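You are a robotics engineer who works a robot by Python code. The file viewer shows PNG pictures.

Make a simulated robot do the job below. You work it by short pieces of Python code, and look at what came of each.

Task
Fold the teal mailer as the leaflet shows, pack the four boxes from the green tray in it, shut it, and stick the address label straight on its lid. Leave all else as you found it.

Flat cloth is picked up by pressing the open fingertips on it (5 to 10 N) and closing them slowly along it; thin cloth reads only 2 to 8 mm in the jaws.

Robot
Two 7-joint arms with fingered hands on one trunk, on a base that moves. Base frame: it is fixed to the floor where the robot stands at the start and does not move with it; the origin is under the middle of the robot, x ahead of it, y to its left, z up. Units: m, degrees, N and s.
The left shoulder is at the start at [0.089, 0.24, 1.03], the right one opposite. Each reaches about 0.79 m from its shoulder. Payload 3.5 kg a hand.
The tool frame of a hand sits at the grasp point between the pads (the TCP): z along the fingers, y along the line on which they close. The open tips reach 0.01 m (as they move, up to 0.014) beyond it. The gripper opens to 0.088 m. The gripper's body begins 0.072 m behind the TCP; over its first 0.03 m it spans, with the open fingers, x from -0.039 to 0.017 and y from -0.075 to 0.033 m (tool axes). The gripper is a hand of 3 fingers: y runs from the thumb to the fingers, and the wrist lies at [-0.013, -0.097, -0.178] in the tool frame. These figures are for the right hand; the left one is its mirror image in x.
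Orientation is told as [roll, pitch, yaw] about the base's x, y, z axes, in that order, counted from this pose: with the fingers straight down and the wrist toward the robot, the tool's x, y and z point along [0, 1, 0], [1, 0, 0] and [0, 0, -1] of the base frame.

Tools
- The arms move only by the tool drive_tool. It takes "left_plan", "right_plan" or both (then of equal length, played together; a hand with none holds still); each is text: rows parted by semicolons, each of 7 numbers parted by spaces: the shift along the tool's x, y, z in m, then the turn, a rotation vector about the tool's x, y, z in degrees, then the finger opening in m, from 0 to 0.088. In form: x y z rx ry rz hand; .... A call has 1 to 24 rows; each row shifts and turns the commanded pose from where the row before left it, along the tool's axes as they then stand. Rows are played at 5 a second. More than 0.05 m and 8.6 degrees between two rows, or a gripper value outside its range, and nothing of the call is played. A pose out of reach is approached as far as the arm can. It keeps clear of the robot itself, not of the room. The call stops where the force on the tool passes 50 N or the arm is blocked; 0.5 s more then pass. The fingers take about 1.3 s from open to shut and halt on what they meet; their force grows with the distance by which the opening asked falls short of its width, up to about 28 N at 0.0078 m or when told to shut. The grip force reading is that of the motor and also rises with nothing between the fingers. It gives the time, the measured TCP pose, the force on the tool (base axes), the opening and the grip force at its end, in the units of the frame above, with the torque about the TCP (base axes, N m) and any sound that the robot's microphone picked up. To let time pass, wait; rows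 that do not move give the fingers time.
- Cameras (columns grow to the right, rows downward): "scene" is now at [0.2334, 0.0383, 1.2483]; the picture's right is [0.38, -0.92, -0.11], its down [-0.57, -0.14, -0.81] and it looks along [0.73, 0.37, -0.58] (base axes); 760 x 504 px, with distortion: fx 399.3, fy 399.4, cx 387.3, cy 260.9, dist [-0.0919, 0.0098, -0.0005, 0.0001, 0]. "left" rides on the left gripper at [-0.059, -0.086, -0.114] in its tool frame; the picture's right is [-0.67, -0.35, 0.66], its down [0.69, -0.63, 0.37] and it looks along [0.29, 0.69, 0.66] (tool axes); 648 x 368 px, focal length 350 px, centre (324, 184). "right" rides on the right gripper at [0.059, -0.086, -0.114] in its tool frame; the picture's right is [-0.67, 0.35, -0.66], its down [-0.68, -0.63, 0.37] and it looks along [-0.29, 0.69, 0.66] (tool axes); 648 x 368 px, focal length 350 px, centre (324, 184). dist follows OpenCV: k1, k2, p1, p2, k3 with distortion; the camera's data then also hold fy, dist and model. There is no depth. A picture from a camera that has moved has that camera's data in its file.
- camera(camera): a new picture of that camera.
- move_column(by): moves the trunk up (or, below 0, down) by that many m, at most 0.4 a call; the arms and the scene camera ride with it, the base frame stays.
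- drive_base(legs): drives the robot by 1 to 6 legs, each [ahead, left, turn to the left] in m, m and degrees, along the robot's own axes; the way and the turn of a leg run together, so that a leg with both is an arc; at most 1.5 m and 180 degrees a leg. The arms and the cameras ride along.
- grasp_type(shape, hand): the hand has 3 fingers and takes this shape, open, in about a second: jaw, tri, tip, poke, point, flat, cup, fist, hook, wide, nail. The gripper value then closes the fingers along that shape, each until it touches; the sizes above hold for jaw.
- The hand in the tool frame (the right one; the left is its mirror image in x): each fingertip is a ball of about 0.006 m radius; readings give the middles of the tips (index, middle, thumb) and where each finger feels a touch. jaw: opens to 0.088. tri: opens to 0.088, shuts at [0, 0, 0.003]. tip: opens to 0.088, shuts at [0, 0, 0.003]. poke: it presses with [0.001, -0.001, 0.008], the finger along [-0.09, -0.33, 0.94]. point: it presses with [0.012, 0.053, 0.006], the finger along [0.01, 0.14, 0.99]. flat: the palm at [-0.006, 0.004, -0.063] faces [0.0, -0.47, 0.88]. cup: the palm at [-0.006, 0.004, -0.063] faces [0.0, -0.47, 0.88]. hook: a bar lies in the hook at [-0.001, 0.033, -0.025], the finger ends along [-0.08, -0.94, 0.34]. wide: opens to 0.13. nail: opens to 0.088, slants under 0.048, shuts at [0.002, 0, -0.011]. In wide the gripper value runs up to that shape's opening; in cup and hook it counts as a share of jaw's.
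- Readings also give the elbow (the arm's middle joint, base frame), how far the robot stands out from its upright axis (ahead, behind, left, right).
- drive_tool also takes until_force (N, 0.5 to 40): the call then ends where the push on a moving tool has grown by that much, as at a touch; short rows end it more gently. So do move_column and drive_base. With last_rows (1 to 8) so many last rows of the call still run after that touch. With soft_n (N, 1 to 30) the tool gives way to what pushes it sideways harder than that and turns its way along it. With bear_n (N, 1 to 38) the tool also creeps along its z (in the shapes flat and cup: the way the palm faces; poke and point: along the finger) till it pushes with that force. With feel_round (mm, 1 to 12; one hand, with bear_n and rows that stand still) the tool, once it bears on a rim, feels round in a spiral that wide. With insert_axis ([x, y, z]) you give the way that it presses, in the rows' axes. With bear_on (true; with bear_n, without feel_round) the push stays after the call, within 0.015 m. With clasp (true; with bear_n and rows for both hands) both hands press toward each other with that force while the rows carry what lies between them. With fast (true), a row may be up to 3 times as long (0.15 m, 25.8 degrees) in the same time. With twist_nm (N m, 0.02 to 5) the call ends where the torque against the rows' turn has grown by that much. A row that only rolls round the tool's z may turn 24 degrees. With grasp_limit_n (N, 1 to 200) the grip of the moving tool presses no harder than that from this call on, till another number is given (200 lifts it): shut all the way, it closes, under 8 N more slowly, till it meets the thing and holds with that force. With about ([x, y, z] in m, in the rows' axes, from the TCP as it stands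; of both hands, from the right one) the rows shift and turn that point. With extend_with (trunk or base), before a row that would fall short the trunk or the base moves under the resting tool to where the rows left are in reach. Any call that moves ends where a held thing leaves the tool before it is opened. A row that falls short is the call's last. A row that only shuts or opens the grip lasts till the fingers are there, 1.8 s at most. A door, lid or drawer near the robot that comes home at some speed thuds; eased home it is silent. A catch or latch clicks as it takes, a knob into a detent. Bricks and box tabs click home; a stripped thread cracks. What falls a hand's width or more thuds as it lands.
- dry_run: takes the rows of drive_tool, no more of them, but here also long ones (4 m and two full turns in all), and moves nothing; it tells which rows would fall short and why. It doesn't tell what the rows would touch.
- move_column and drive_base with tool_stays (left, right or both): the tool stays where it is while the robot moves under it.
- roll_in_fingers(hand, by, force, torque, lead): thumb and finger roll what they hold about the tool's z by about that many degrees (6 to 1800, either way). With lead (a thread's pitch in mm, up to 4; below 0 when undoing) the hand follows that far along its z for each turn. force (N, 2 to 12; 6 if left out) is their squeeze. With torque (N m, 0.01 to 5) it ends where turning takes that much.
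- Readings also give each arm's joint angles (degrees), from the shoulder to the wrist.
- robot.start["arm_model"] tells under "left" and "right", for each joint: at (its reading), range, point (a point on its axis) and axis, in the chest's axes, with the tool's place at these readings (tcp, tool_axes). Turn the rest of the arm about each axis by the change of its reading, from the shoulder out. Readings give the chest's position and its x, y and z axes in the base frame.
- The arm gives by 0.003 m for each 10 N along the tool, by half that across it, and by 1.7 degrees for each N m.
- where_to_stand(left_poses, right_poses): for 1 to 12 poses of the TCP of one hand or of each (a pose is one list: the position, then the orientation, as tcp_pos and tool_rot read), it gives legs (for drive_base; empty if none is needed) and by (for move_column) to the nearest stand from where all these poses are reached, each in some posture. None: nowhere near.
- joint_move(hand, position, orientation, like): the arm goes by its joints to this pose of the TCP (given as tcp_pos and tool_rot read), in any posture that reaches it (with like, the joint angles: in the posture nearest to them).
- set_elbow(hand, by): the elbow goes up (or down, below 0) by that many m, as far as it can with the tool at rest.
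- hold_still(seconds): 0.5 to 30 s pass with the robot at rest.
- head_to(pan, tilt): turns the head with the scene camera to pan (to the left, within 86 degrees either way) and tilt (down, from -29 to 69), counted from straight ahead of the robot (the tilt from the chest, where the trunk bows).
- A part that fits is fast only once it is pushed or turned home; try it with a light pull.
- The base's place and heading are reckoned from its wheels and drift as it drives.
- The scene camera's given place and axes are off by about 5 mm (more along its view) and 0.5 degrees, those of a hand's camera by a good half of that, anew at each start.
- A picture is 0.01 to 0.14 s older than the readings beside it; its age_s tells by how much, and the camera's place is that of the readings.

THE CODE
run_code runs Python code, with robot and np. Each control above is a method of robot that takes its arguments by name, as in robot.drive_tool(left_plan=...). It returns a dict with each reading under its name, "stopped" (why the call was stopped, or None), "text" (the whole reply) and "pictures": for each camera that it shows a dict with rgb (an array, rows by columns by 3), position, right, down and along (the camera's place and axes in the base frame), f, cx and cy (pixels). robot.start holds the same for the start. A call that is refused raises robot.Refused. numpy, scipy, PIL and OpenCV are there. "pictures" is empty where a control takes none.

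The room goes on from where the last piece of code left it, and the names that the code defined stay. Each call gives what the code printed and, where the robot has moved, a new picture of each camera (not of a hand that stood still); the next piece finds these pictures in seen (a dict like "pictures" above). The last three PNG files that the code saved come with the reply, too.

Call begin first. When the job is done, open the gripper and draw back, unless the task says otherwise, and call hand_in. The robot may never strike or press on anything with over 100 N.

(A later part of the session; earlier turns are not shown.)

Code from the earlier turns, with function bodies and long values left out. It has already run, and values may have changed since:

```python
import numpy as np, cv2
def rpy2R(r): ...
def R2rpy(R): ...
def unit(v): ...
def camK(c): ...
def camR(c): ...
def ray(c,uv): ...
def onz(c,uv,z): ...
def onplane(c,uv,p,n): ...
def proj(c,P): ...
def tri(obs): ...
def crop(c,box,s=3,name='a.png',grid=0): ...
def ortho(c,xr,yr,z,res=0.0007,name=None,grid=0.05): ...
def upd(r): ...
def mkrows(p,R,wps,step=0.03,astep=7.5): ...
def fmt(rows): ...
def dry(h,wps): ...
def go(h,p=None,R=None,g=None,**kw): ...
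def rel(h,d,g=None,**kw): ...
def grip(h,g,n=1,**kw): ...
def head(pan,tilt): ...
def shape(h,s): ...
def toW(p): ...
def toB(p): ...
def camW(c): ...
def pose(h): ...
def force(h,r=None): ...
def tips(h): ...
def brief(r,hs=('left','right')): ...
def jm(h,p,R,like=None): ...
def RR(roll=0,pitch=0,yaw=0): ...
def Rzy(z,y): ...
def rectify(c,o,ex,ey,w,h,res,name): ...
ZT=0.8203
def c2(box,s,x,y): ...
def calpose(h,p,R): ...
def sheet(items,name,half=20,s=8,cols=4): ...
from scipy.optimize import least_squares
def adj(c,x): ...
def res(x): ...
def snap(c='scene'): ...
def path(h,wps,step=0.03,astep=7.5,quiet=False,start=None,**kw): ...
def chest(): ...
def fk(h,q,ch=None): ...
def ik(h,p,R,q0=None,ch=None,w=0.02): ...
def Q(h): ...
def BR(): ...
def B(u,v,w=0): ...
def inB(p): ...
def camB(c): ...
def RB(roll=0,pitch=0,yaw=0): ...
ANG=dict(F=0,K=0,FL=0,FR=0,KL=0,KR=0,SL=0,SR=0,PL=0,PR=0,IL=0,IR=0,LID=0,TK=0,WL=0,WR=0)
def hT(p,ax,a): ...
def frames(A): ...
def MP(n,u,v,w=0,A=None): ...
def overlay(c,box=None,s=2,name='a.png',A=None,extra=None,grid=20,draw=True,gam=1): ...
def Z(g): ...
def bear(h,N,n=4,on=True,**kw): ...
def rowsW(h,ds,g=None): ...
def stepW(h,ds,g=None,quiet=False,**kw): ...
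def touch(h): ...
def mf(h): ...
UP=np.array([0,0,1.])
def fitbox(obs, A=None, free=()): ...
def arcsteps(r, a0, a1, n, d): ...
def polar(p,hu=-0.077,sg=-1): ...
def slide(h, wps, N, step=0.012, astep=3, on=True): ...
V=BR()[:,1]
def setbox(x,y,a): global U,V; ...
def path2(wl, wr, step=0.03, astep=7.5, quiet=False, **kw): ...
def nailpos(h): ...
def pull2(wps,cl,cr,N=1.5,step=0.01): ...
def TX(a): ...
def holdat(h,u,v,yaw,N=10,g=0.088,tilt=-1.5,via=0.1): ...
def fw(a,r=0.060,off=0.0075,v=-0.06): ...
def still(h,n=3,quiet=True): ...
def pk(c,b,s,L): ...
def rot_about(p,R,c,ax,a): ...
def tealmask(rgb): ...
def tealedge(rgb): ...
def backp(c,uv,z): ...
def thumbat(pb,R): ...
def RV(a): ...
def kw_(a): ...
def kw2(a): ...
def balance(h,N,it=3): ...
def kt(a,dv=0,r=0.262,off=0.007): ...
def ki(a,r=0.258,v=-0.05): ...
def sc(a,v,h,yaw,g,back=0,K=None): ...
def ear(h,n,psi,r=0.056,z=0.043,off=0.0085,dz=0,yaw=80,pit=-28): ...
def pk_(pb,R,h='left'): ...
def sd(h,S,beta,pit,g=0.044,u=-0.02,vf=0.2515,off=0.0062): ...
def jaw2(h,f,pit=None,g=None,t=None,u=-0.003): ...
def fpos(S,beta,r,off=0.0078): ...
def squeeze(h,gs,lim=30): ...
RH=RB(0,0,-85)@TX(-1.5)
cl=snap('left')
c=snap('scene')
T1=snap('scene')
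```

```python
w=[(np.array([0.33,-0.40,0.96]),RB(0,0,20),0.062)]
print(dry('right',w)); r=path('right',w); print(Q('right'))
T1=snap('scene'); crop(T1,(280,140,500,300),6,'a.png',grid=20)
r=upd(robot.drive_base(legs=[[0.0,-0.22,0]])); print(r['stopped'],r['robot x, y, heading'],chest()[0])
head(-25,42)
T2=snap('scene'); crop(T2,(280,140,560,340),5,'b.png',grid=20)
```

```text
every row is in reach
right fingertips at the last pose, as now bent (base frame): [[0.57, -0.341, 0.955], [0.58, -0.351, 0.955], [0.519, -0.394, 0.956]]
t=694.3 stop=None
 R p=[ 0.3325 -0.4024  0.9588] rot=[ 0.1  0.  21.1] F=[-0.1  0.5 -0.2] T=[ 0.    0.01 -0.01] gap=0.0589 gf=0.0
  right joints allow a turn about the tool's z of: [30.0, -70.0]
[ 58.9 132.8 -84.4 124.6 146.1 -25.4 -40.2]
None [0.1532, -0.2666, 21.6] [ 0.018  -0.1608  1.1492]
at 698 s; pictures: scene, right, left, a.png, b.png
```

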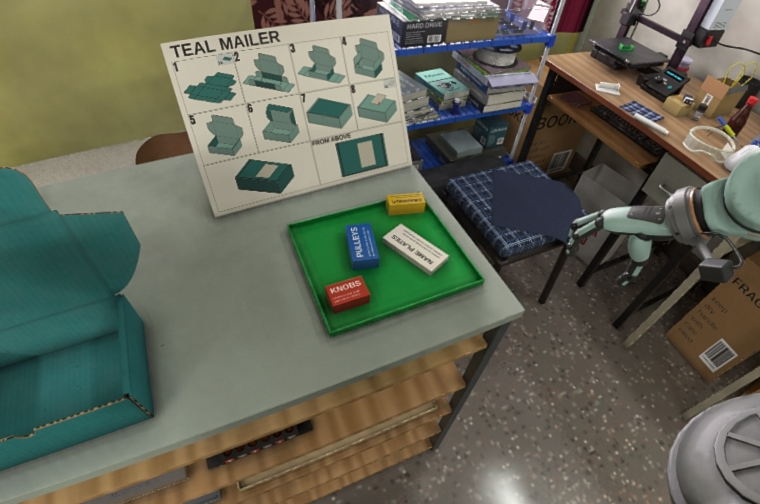

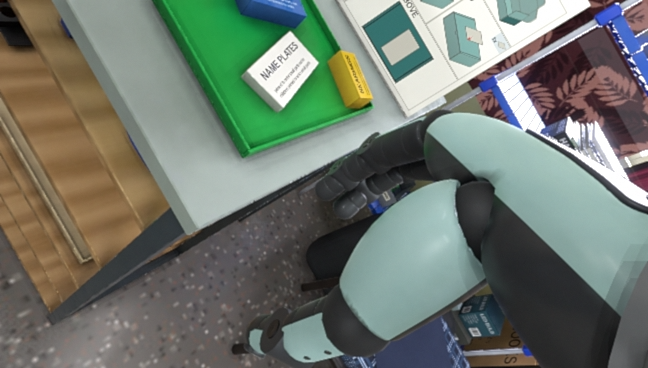

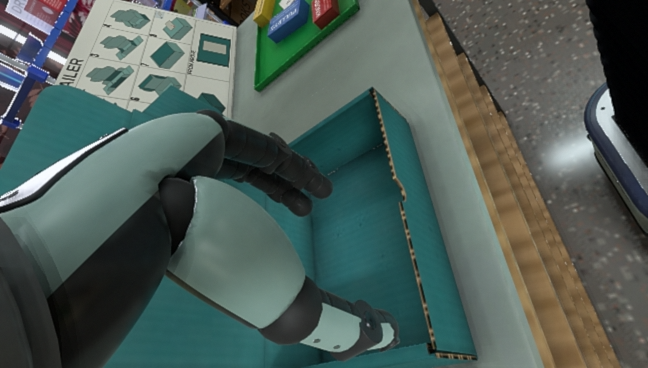

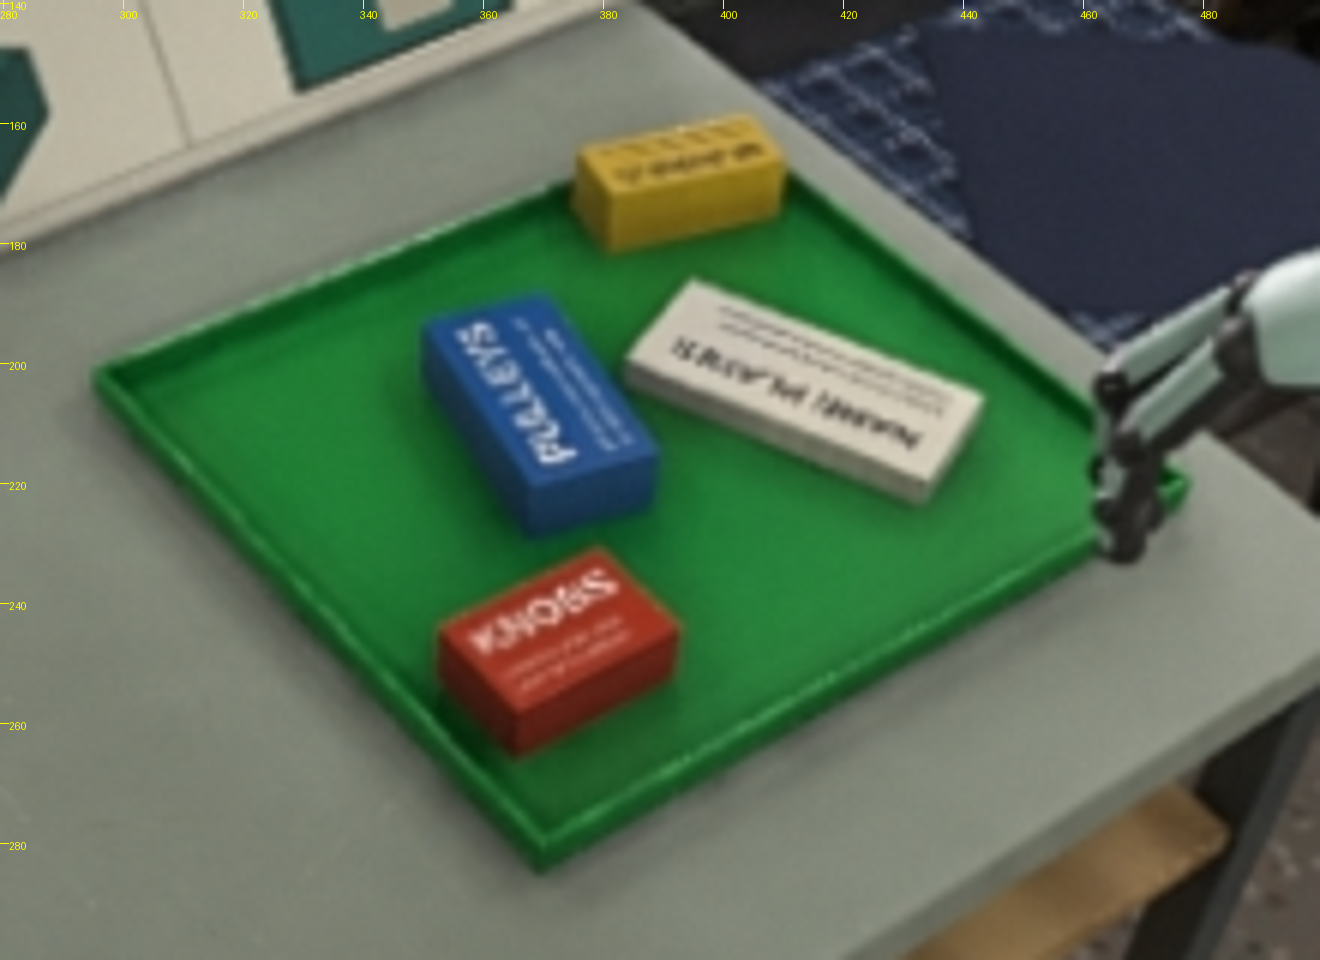

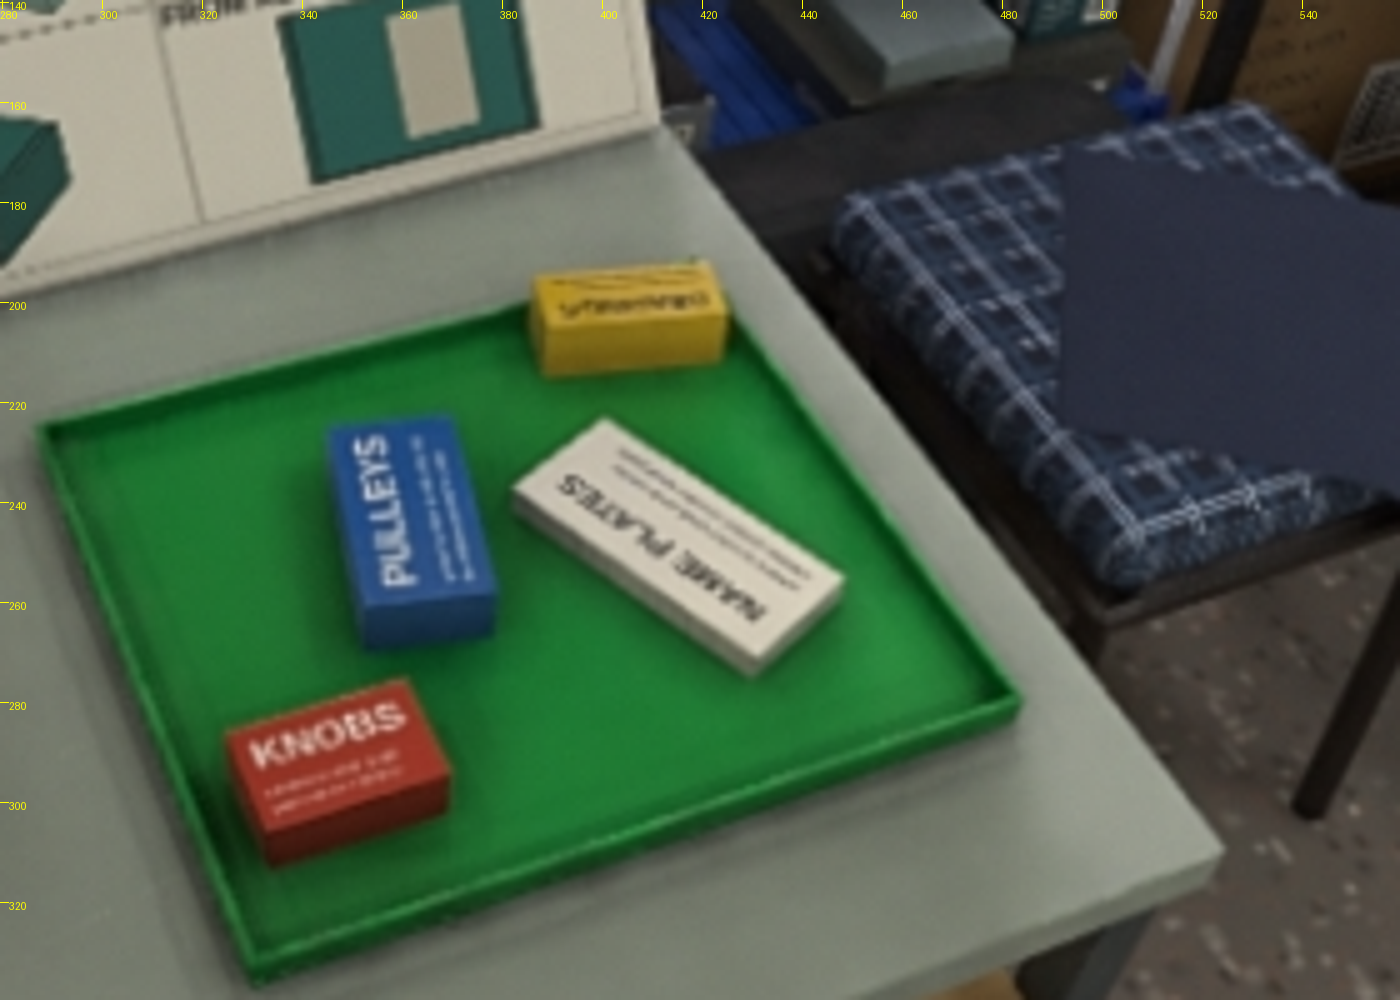

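```python
TR=snap('right')
# corners: (a,b,top) a=+1 far, b=+1 left
ord_=[(1,1,1),(1,-1,1),(-1,-1,1),(-1,1,1),(-1,1,0),(-1,-1,0)]
D={'red':([(440,627),(600,546),(682,627),(516,712),(517,756),(675,678)],[(226,730),(406,678),(452,772),(266,829),(271,866),(448,813)],ord_),
'blue':([(422,324),(543,292),(660,452),(530,488),(530,538),(654,507)],[(327,425),(453,416),(497,591),(362,604),(364,650),(493,636)],ord_),
'white':([(625,358),(694,279),(986,397),(922,487),(921,506),(625,380)],[(513,487),(604,418),(845,578),(755,660),(752,678),(514,507)],ord_[:5]+[(1,1,0)]),
'yellow':([(577,147),(748,113),(786,158),(608,196),(608,255),(780,213)],[(533,273),(708,261),(729,310),(544,324),(545,378),(723,363)],ord_)}
def cpt(x,z0,k):
    a=np.radians(x[2]); e1=np.array([np.cos(a),np.sin(a),0]); e2=np.array([-np.sin(a),np.cos(a),0])
    return np.array([x[0],x[1],z0+k[2]*x[5]])+e1*k[0]*x[3]/2+e2*k[1]*x[4]/2
X0={'red':[0.49,-0.33,0,0.05,0.06,0.03],'blue':[0.58,-0.39,-10,0.1,0.04,0.03],'white':[0.54,-0.49,20,0.12,0.05,0.015],'yellow':[0.65,-0.5,-20,0.03,0.07,0.03]}
names=list(D)
def f(x,z0=None):
    z=x[-1] if z0 is None else z0; out=[]
    for i,n in enumerate(names):
        for cam,s,pts in ((T1,6,D[n][0]),(T2,5,D[n][1])):
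            for k,pt in zip(D[n][2],pts):
                out.append(proj(cam,cpt(x[6*i:6*i+6],z,k))[0]-np.array(c2((280,140),s,*pt)))
    return np.concatenate(out)
x0=np.array(sum([X0[n] for n in names],[])+[ZT+0.003])
for z0 in (None,ZT+0.004):
    s=least_squares(f,x0,args=(z0,),x_scale=[.001,.001,1,.001,.001,.001]*4+[.001])
    print('z0',s.x[-1]-ZT,'rms',np.sqrt((s.fun**2).mean()))
    for i,n in enumerate(names): print(n,s.x[6*i:6*i+6].round(4))
IT={n:s.x[6*i:6*i+6].copy() for i,n in enumerate(names)}; Z0=ZT+0.004
from PIL import Image,ImageDraw
def drawit(cam,box,s,name,its=None,z0=None):
    im=Image.fromarray(cam['rgb']).crop(box).resize(((box[2]-box[0])*s,(box[3]-box[1])*s),Image.BICUBIC); d=ImageDraw.Draw(im)
    for n,x in (its or IT).items():
        for t in (0,1):
            P=[proj(cam,cpt(x,Z0 if z0 is None else z0,(a,b,t)))[0] for a,b in ((1,1),(1,-1),(-1,-1),(-1,1),(1,1))]
            d.line([((p[0]+0.5-box[0])*s,(p[1]+0.5-box[1])*s) for p in P],fill=(255,0,255) if t else (255,255,0))
    im.save(name)
drawit(TR,(150,0,450,180),4,'a.png')
for pt in [(37,427),(256,968),(1022,700),(697,258)]: print(onz(T2,c2((280,140),5,*pt),ZT+0.014).round(3))
print(tri([(T1,c2((280,140),6,93,370)),(T2,c2((280,140),5,37,427))]),tri([(T1,c2((280,140),6,543,850)),(T2,c2((280,140),5,256,968))]))
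```

```text
z0 -0.0023483976277218765 rms 0.3217946011165781
red [ 0.5038 -0.3303 -1.3929  0.0399  0.0598  0.021 ]
blue [  0.5918  -0.3898 -12.7361   0.0857   0.0449   0.0229]
white [ 0.557  -0.4781 22.83    0.1115  0.0513  0.0099]
yellow [  0.6633  -0.5102 -13.4192   0.0303   0.0711   0.026 ]
z0 0.0030000000000000027 rms 0.5022365235094989
red [ 0.5004 -0.3282 -1.5346  0.04    0.0592  0.0193]
blue [  0.5874  -0.3871 -12.8384   0.0854   0.0444   0.0214]
white [ 0.5527 -0.4744 22.8956  0.1103  0.0512  0.0087]
yellow [  0.6579  -0.5061 -13.519    0.0304   0.0704   0.0249]
[ 0.682 -0.282  0.834]
[ 0.443 -0.282  0.834]
[ 0.442 -0.548  0.834]
[ 0.682 -0.551  0.834]
(array([ 0.6919, -0.2836,  0.8258]), [0.001, 0.001]) (array([ 0.4501, -0.2833,  0.8225]), [0.0005, 0.0005])
at 698 s; pictures: a.png
```

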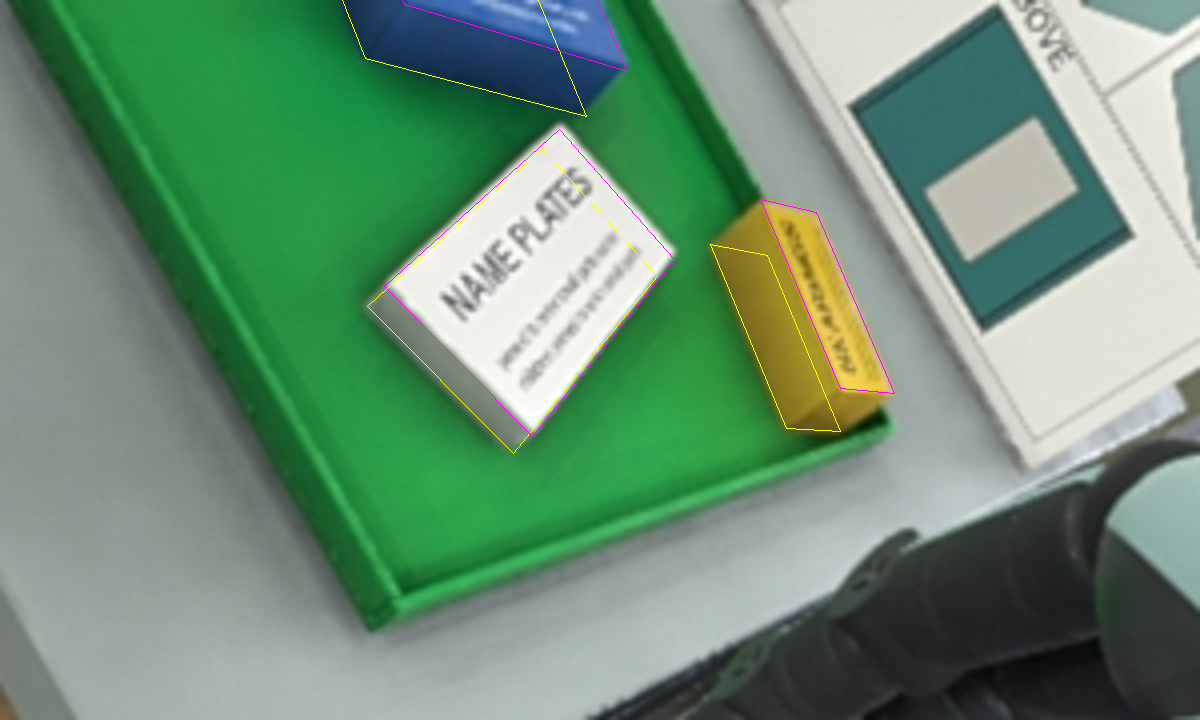

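```python
r=path('left',[(np.array([0.38,0.30,1.02]),RB(0,0,-60),0.062)],quiet=True)
r=upd(robot.drive_base(legs=[[0.025,0.10,0]])); print(r['stopped'],r['robot x, y, heading'],chest()[0])
r=upd(robot.move_column(by=-0.04)); print(chest()[0], pose('left')[0], pose('right')[0])
G0=[50,45,-30,90,110,-85,-20]
for nm,p,R in [('pw',[0.5527,-0.4744,ZT+0.013],RR(0,0,112.9)),('pw hi',[0.5527,-0.4744,ZT+0.14],RR(0,0,112.9)),('pb',[0.5874,-0.3871,ZT+0.018],RR(0,0,77.2)),('py',[0.658,-0.506,ZT+0.022],RR(0,0,-13.5)),('pr',[0.5004,-0.3282,ZT+0.018],RR(0,0,-1.5)),('w',B(0.003,0.048,0.012),RB(0,0,90)),('w hi',B(0.003,0.048,0.12),RB(0,0,90)),('r',B(0.012,-0.064,0.016),RB(0,0,0))]:
    print(nm,ik('right',np.array(p),R,G0))
head(-15,45); c=snap('scene'); drawit(c,(380,120,700,360),4,'a.png'); overlay(c,(0,30,400,440),3,'b.png')
```

```text
None [0.1415, -0.1578, 21.5] [ 0.0439 -0.0592  1.1483]
[ 0.0586 -0.0599  1.1062] [0.405  0.3983 0.978 ] [ 0.3578 -0.5261  0.9208]
pw (array([  58.,   57.,  -28.,   47.,  149., -138.,  -61.]), 0.0, 0.0, array([ 0.32, -0.5 ,  1.02]))
pw hi (array([  73.,   69.,  -43.,   52.,  161., -148.,  -45.]), 0.0451, 13.9, array([ 0.32, -0.52,  1.1 ]))
pb (array([ 49.,  57., -22.,  72., 126., -99., -36.]), 0.0, 0.0, array([ 0.29, -0.51,  0.99]))
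py (array([ 45.,  57., -17.,  76.,  68., -78.,  48.]), 0.0, 0.0, array([ 0.28, -0.52,  0.98]))
pr (array([  22.,   40.,   -7.,  127.,   65., -114.,   71.]), 0.0, 0.0, array([ 0.2 , -0.48,  0.88]))
w (array([ 75.,  -0., -49.,  63.,  88., -80.,  -5.]), 0.0, 0.0, array([ 0.37, -0.2 ,  0.98]))
w hi (array([ 87.,   4., -46.,  68.,  99., -88.,   6.]), 0.0, 0.0, array([ 0.4 , -0.21,  1.04]))
r (array([  47.,  -12.,  -35.,   94.,   29., -127.,   89.]), 0.0, 0.0, array([ 0.27, -0.19,  0.87]))
at 703 s; pictures: scene, right, left, a.png, b.png
```

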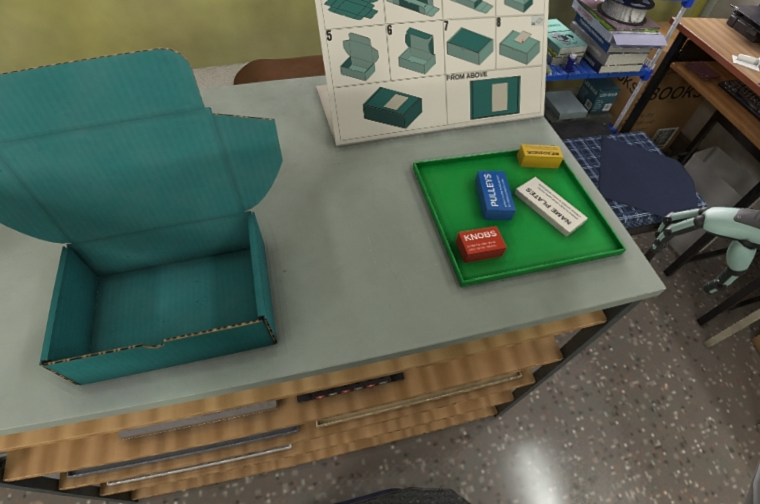

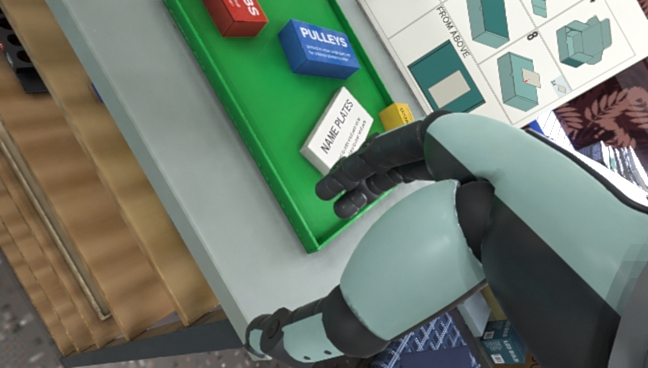

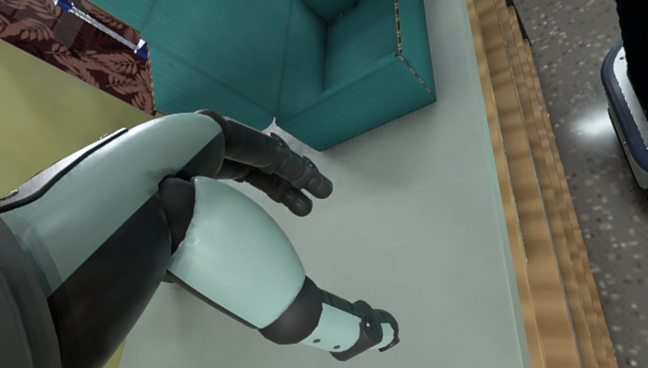

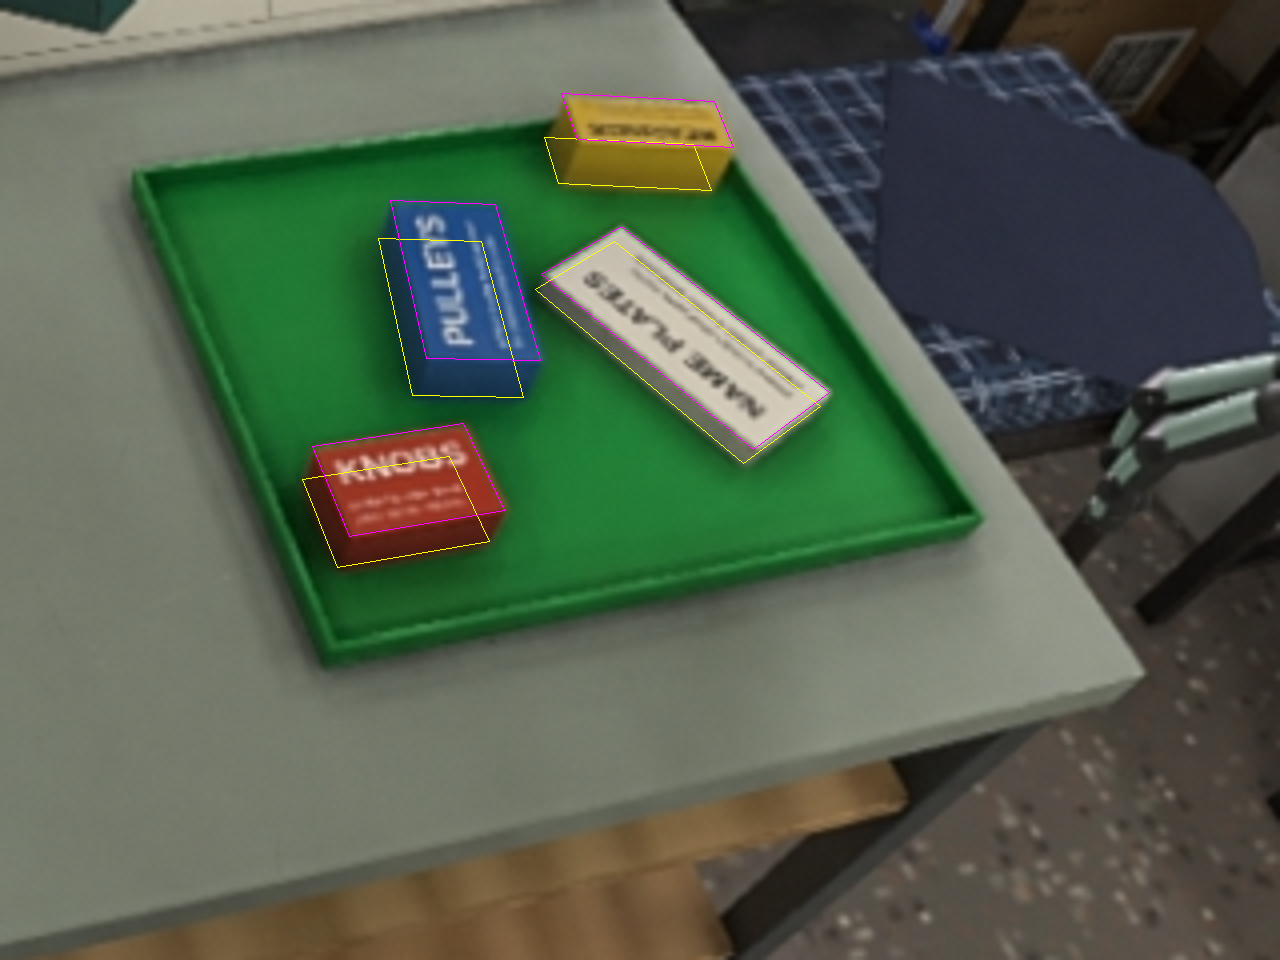

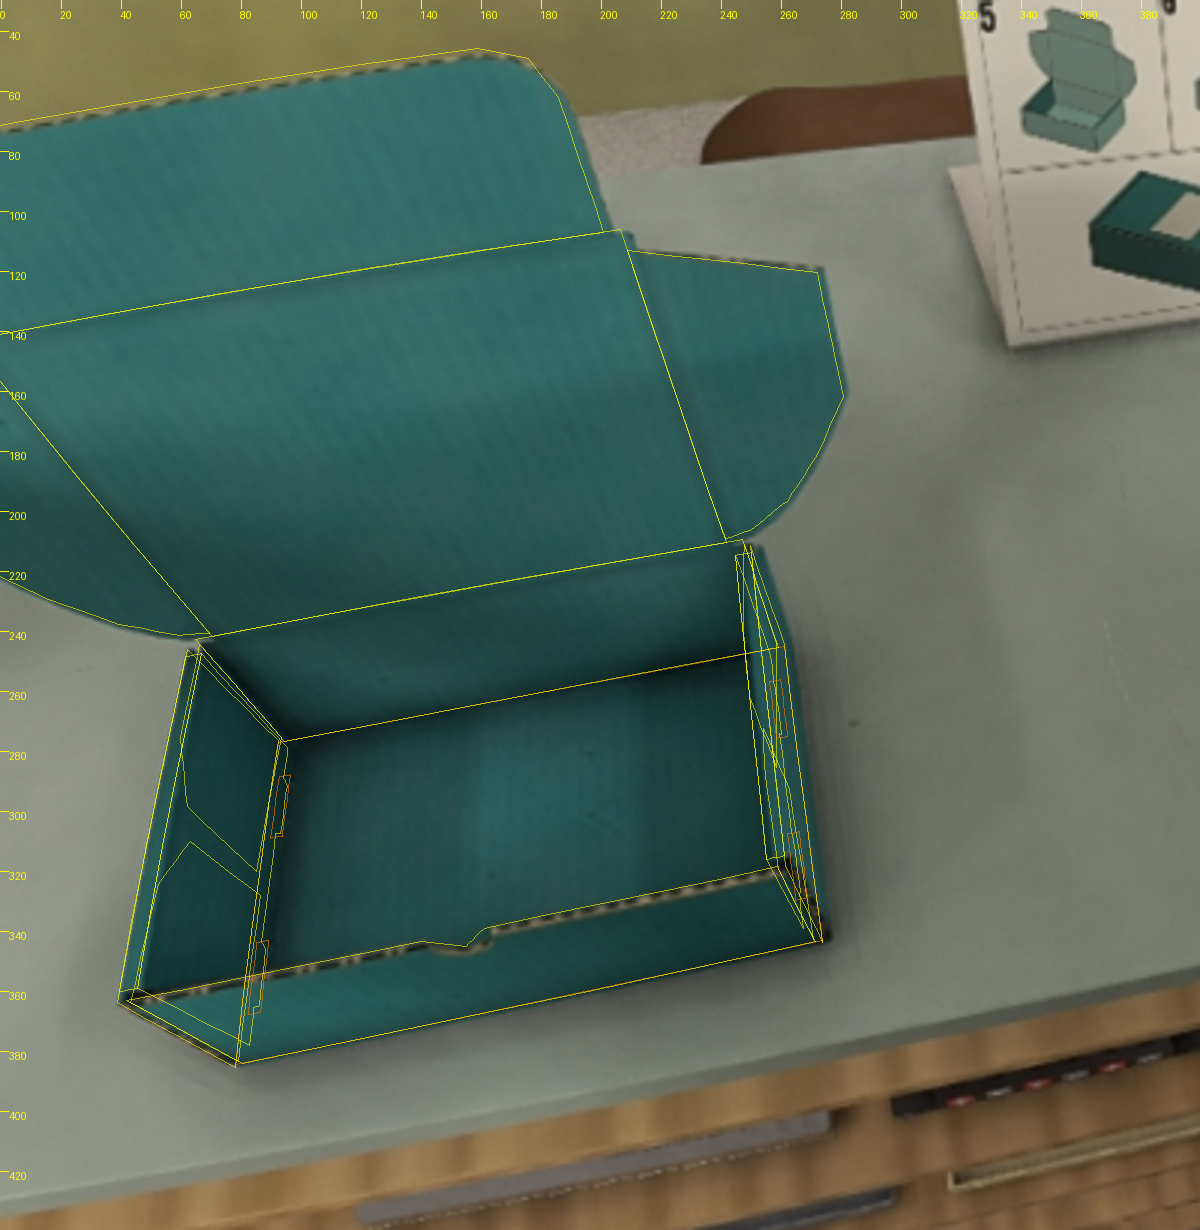

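```python
setbox(0.4935,0.092,1.0)
r=stepW('right',[UP*0.03]*2,quiet=True)
r=upd(robot.drive_base(legs=[[0.0,-0.18,0]])); print(r['stopped'],chest()[0])
h='right'
x=IT['white']; Rw=RR(0,0,x[2]+90); pw=np.array([x[0],x[1],Z0])
q=ik(h,pw+UP*0.08,Rw,G0); print(q)
q0=ik(h,np.array([0.48,-0.52,ZT+0.15]),RR(0,0,80),G0); print(q0)
r=jm(h,np.array([0.48,-0.52,ZT+0.15]),RR(0,0,80),like=list(map(float,q0[0]))); print(Q(h))
w=[(pw+UP*0.06,Rw,0.072)]
print(dry(h,w+[(pw+UP*0.01,Rw,0.072)]))
```

```text
None [ 0.0607 -0.2408  1.1053]
(array([  64.,   55.,  -34.,   78.,  148., -121.,  -37.]), 0.0, 0.0, array([ 0.34, -0.67,  1.03]))
(array([ 44.,  78., -16., 108., 141., -96., -14.]), 0.0, 0.0, array([ 0.24, -0.75,  1.07]))
t=708.1 stop=None
 R p=[ 0.4808 -0.5199  0.9694] rot=[ 0.2  0.1 79.9] F=[-0.5 -0.  -1.1] T=[0.02 0.02 0.02] gap=0.0589 gf=0.0
  q [43.3, 79.9, -16.3, 108.7, 142.0, -94.0, -15.2] elbow [ 0.2324 -0.7556  1.0753]
[ 43.3  79.9 -16.3 108.7 142.  -94.  -15.2]
every row is in reach
right fingertips at the last pose, as now bent (base frame): [[0.749, -0.335, 0.832], [0.759, -0.325, 0.833], [0.804, -0.384, 0.834]]
at 708 s; pictures: scene, right, left
```

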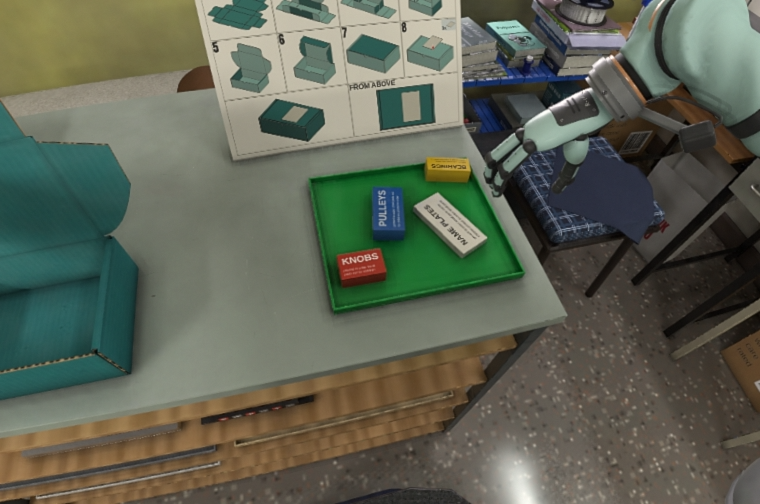

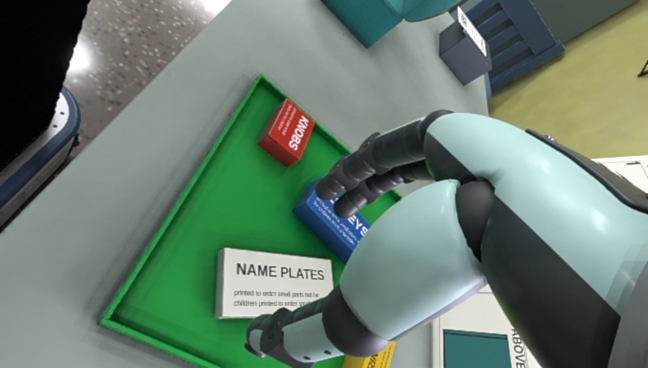

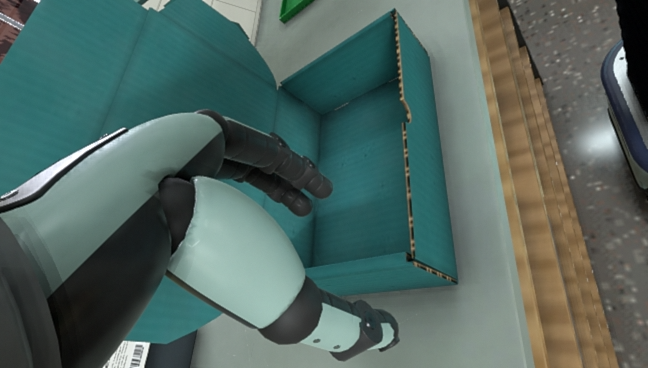

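```python
r=path(h,[(pw+UP*0.07,Rw,0.072),(pw+UP*0.032,Rw,0.072)],step=0.02); print(Q(h))
cr=snap('right'); c=snap('scene'); drawit(cr,(100,60,500,368),3,'a.png'); drawit(c,(320,120,560,320),5,'b.png')
print(tips(h)-pw)
```

```text
t=710.8 stop=None
 R p=[ 0.5524 -0.4736  0.8557] rot=[ -0.1   0.2 113.2] F=[ 0.4  0.2 -0.3] T=[ 0.   -0.04 -0.02] gap=0.0689 gf=0.0
  right joints allow a turn about the tool's z of: [160.0, -40.0]
[  58.1   52.7  -33.1   78.4  141.7 -117.   -42.4]
[[-0.022   0.038   0.0285]
 [-0.0086  0.0433  0.0276]
 [ 0.0162 -0.0377  0.0294]]
at 711 s; pictures: scene, right, a.png, b.png
```

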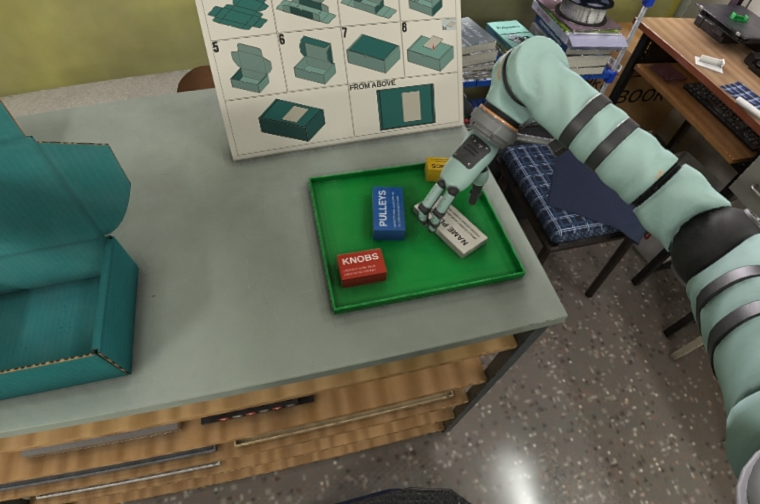

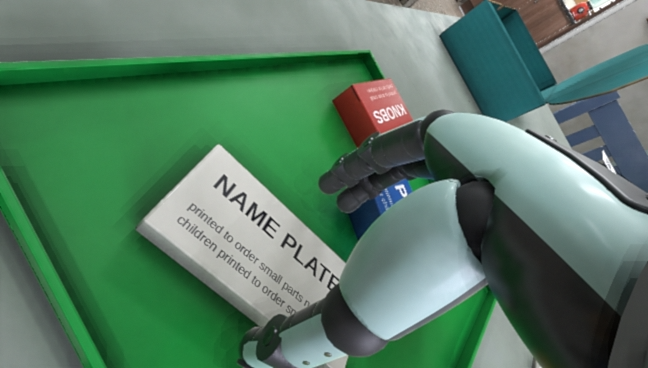

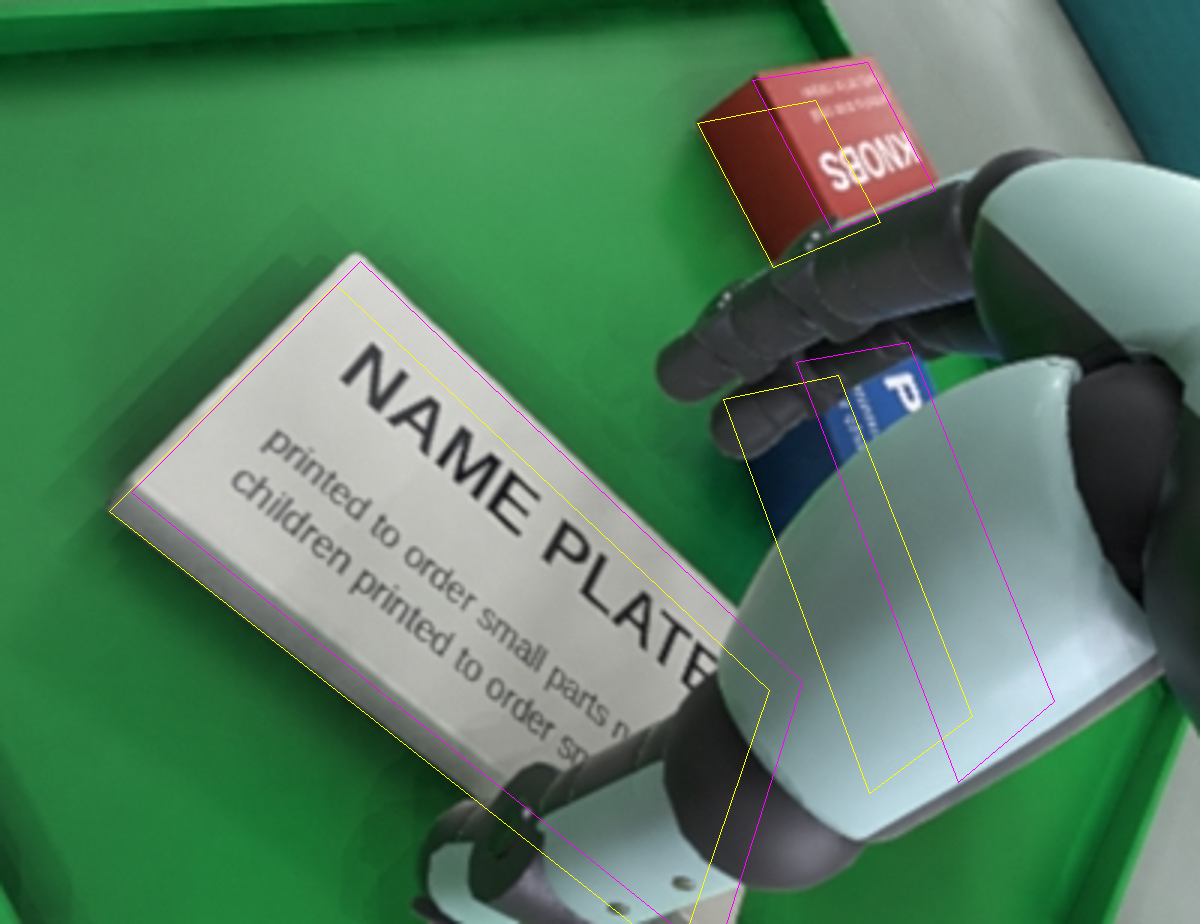

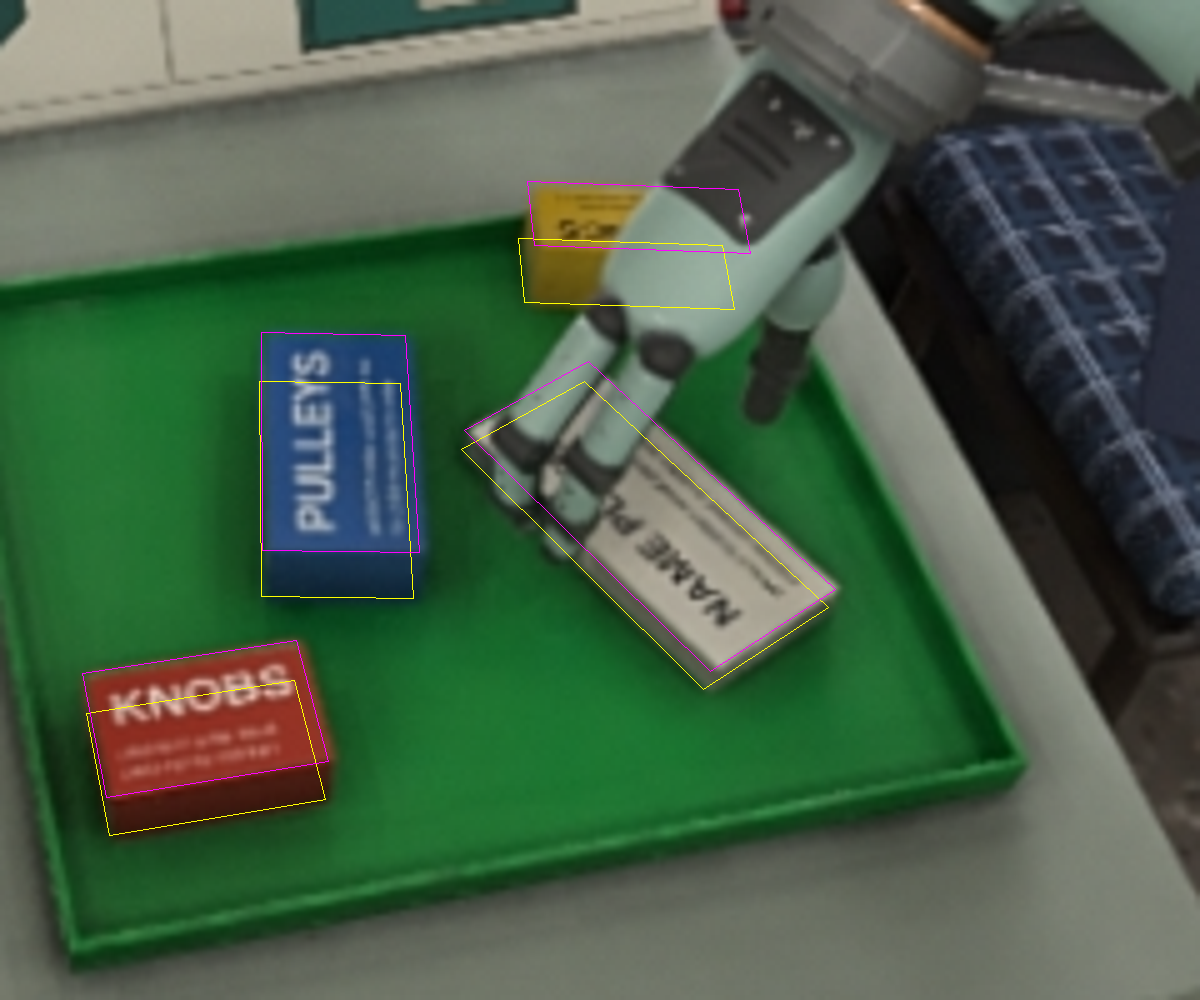

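```python
Rw2=Rw@TX(-1)
r=path(h,[(pw+UP*0.018,Rw2,0.066)],step=0.01,quiet=True)
r=stepW(h,[-UP*0.002]*7,until_force=2.5)
print(tips(h)-pw)
r=stepW(h,[UP*0.0012],quiet=True)
r=grip(h,0.0,grasp_limit_n=12)
print(tips(h)-pw)
r=stepW(h,[UP*0.005]*2+[UP*0.01]*2+[0*UP]*4)
```

```text
t=713.4 stop=stopped in row 7 (right hand): the force on the tool changed by as much as was asked; the commanded pose now lies on the row's line, as far along as the tool got
 R p=[ 0.5524 -0.475   0.8329] rot=[  0.   -1.  112.4] F=[0.6 0.2 1.8] T=[-0.06 -0.02  0.03] gap=0.0658 gf=0.1
  right_touch: [None, None, [0.0027, -0.0446, 0.0086]]
  right joints allow a turn about the tool's z of: [170.0, -180.0]
  stopped in row 7 (right hand): the force on the tool changed by as much as was asked; the commanded pose now lies on the row's line, as far along as the tool got
[[-0.0204  0.0342  0.0063]
 [-0.0066  0.0381  0.0073]
 [ 0.0144 -0.038   0.0049]]
t=715.4 stop=None
 R p=[ 0.5546 -0.4763  0.8344] rot=[  0.2  -1.1 112.6] F=[ 0.5 -0.9  1. ] T=[ 0.02 -0.01  0.01] gap=0.045 gf=12.1
  left_mean force: [0.04, 0.07, 0.0]
  right_mean force: [0.05, 0.14, -0.05]
  right_touch: [[0.005, 0.0249, 0.0037], [-0.0091, 0.0241, 0.0024], [0.0004, -0.026, 0.0031]]
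  right joints allow a turn about the tool's z of: [170.0, -60.0]
[[-0.0141  0.0221  0.0068]
 [-0.0011  0.0279  0.008 ]
 [ 0.0134 -0.0311  0.0061]]
t=717.1 stop=None
 R p=[ 0.5531 -0.4741  0.8645] rot=[  0.2  -1.1 112.6] F=[ 0.8 -0.8  0.2] T=[ 0.04 -0.01 -0.01] gap=0.044 gf=12.0
  left_mean force: [0.08, 0.2, -0.1]
  right_mean force: [0.02, -0.22, -0.43]
  right_touch: [[0.0052, 0.0225, 0.0026], [-0.0095, 0.024, 0.0031], [0.0003, -0.0267, 0.003]]
  right joints allow a turn about the tool's z of: [170.0, -30.0]
at 717 s; pictures: scene, right
```

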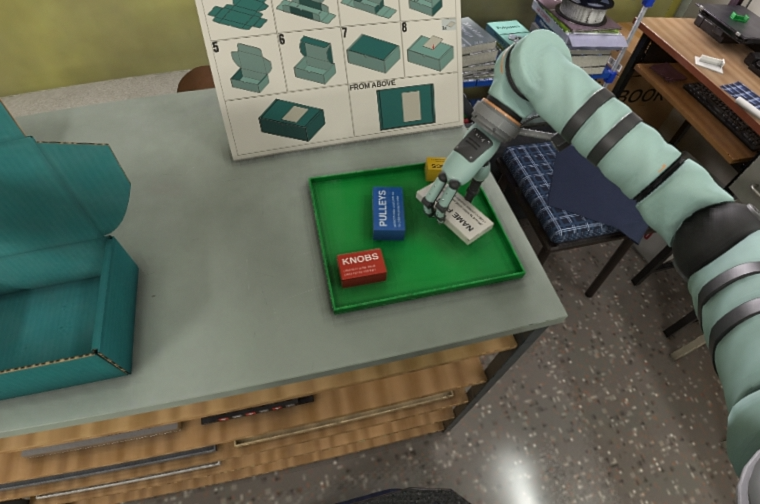

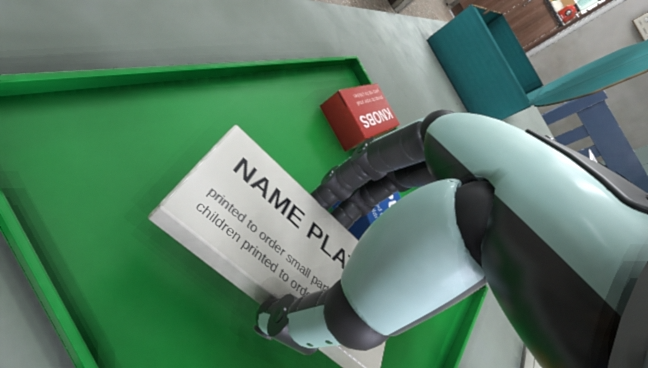

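```python
RC=RB(0,0,90)@TX(-1)
r=path(h,[(pw+UP*0.07,Rw2,0),(np.array([0.48,-0.38,ZT+0.115]),RC,0)],step=0.02,astep=5); print(Q(h))
r=upd(robot.drive_base(legs=[[0.0,0.21,0]])); print(r['stopped'],chest()[0],pose(h)[0])
head(5,48)
w=[(B(-0.005,-0.12,0.115),RC,0),(B(0.0,0.048,0.115),RC,0),(B(0.002,0.048,0.02),RC,0)]
print(dry(h,w))
r=path(h,w[:2],step=0.02); print(Q(h))
c=snap('scene'); overlay(c,(150,30,520,400),3,'a.png')
```

```text
t=719.3 stop=None
 R p=[ 0.4783 -0.3836  0.9363] rot=[-0.5 -1.1 91.2] F=[-0.2 -0.5 -0.7] T=[0.01 0.01 0.01] gap=0.044 gf=12.0
  right_touch: [[0.0042, 0.0224, 0.0024], [-0.01, 0.0243, 0.0025], [0.0001, -0.0269, 0.0029]]
  right joints allow a turn about the tool's z of: [120.0, -50.0]
[ 57.   60.6 -31.5 113.3 127.9 -92.   -6.9]
None [ 0.0597 -0.027   1.1058] [ 0.4778 -0.1731  0.9356]
every row is in reach
right fingertips at the last pose, as now bent (base frame): [[0.487, 0.217, 0.838], [0.5, 0.224, 0.838], [0.514, 0.167, 0.837]]
t=726.5 stop=None
 R p=[0.4941 0.1411 0.9377] rot=[ 0.  -0.9 90.8] F=[0.  0.  0.3] T=[-0.   -0.01  0.01] gap=0.0432 gf=11.9
  right_touch: [[0.0046, 0.0229, 0.0027], [-0.0084, 0.0232, 0.003], [-0.0004, -0.0268, 0.0021]]
  right joints allow a turn about the tool's z of: [120.0, -60.0]
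[ 85.9  13.2 -51.8  79.5 102.8 -83.7   9.2]
at 726 s; pictures: scene, right, left, a.png
```

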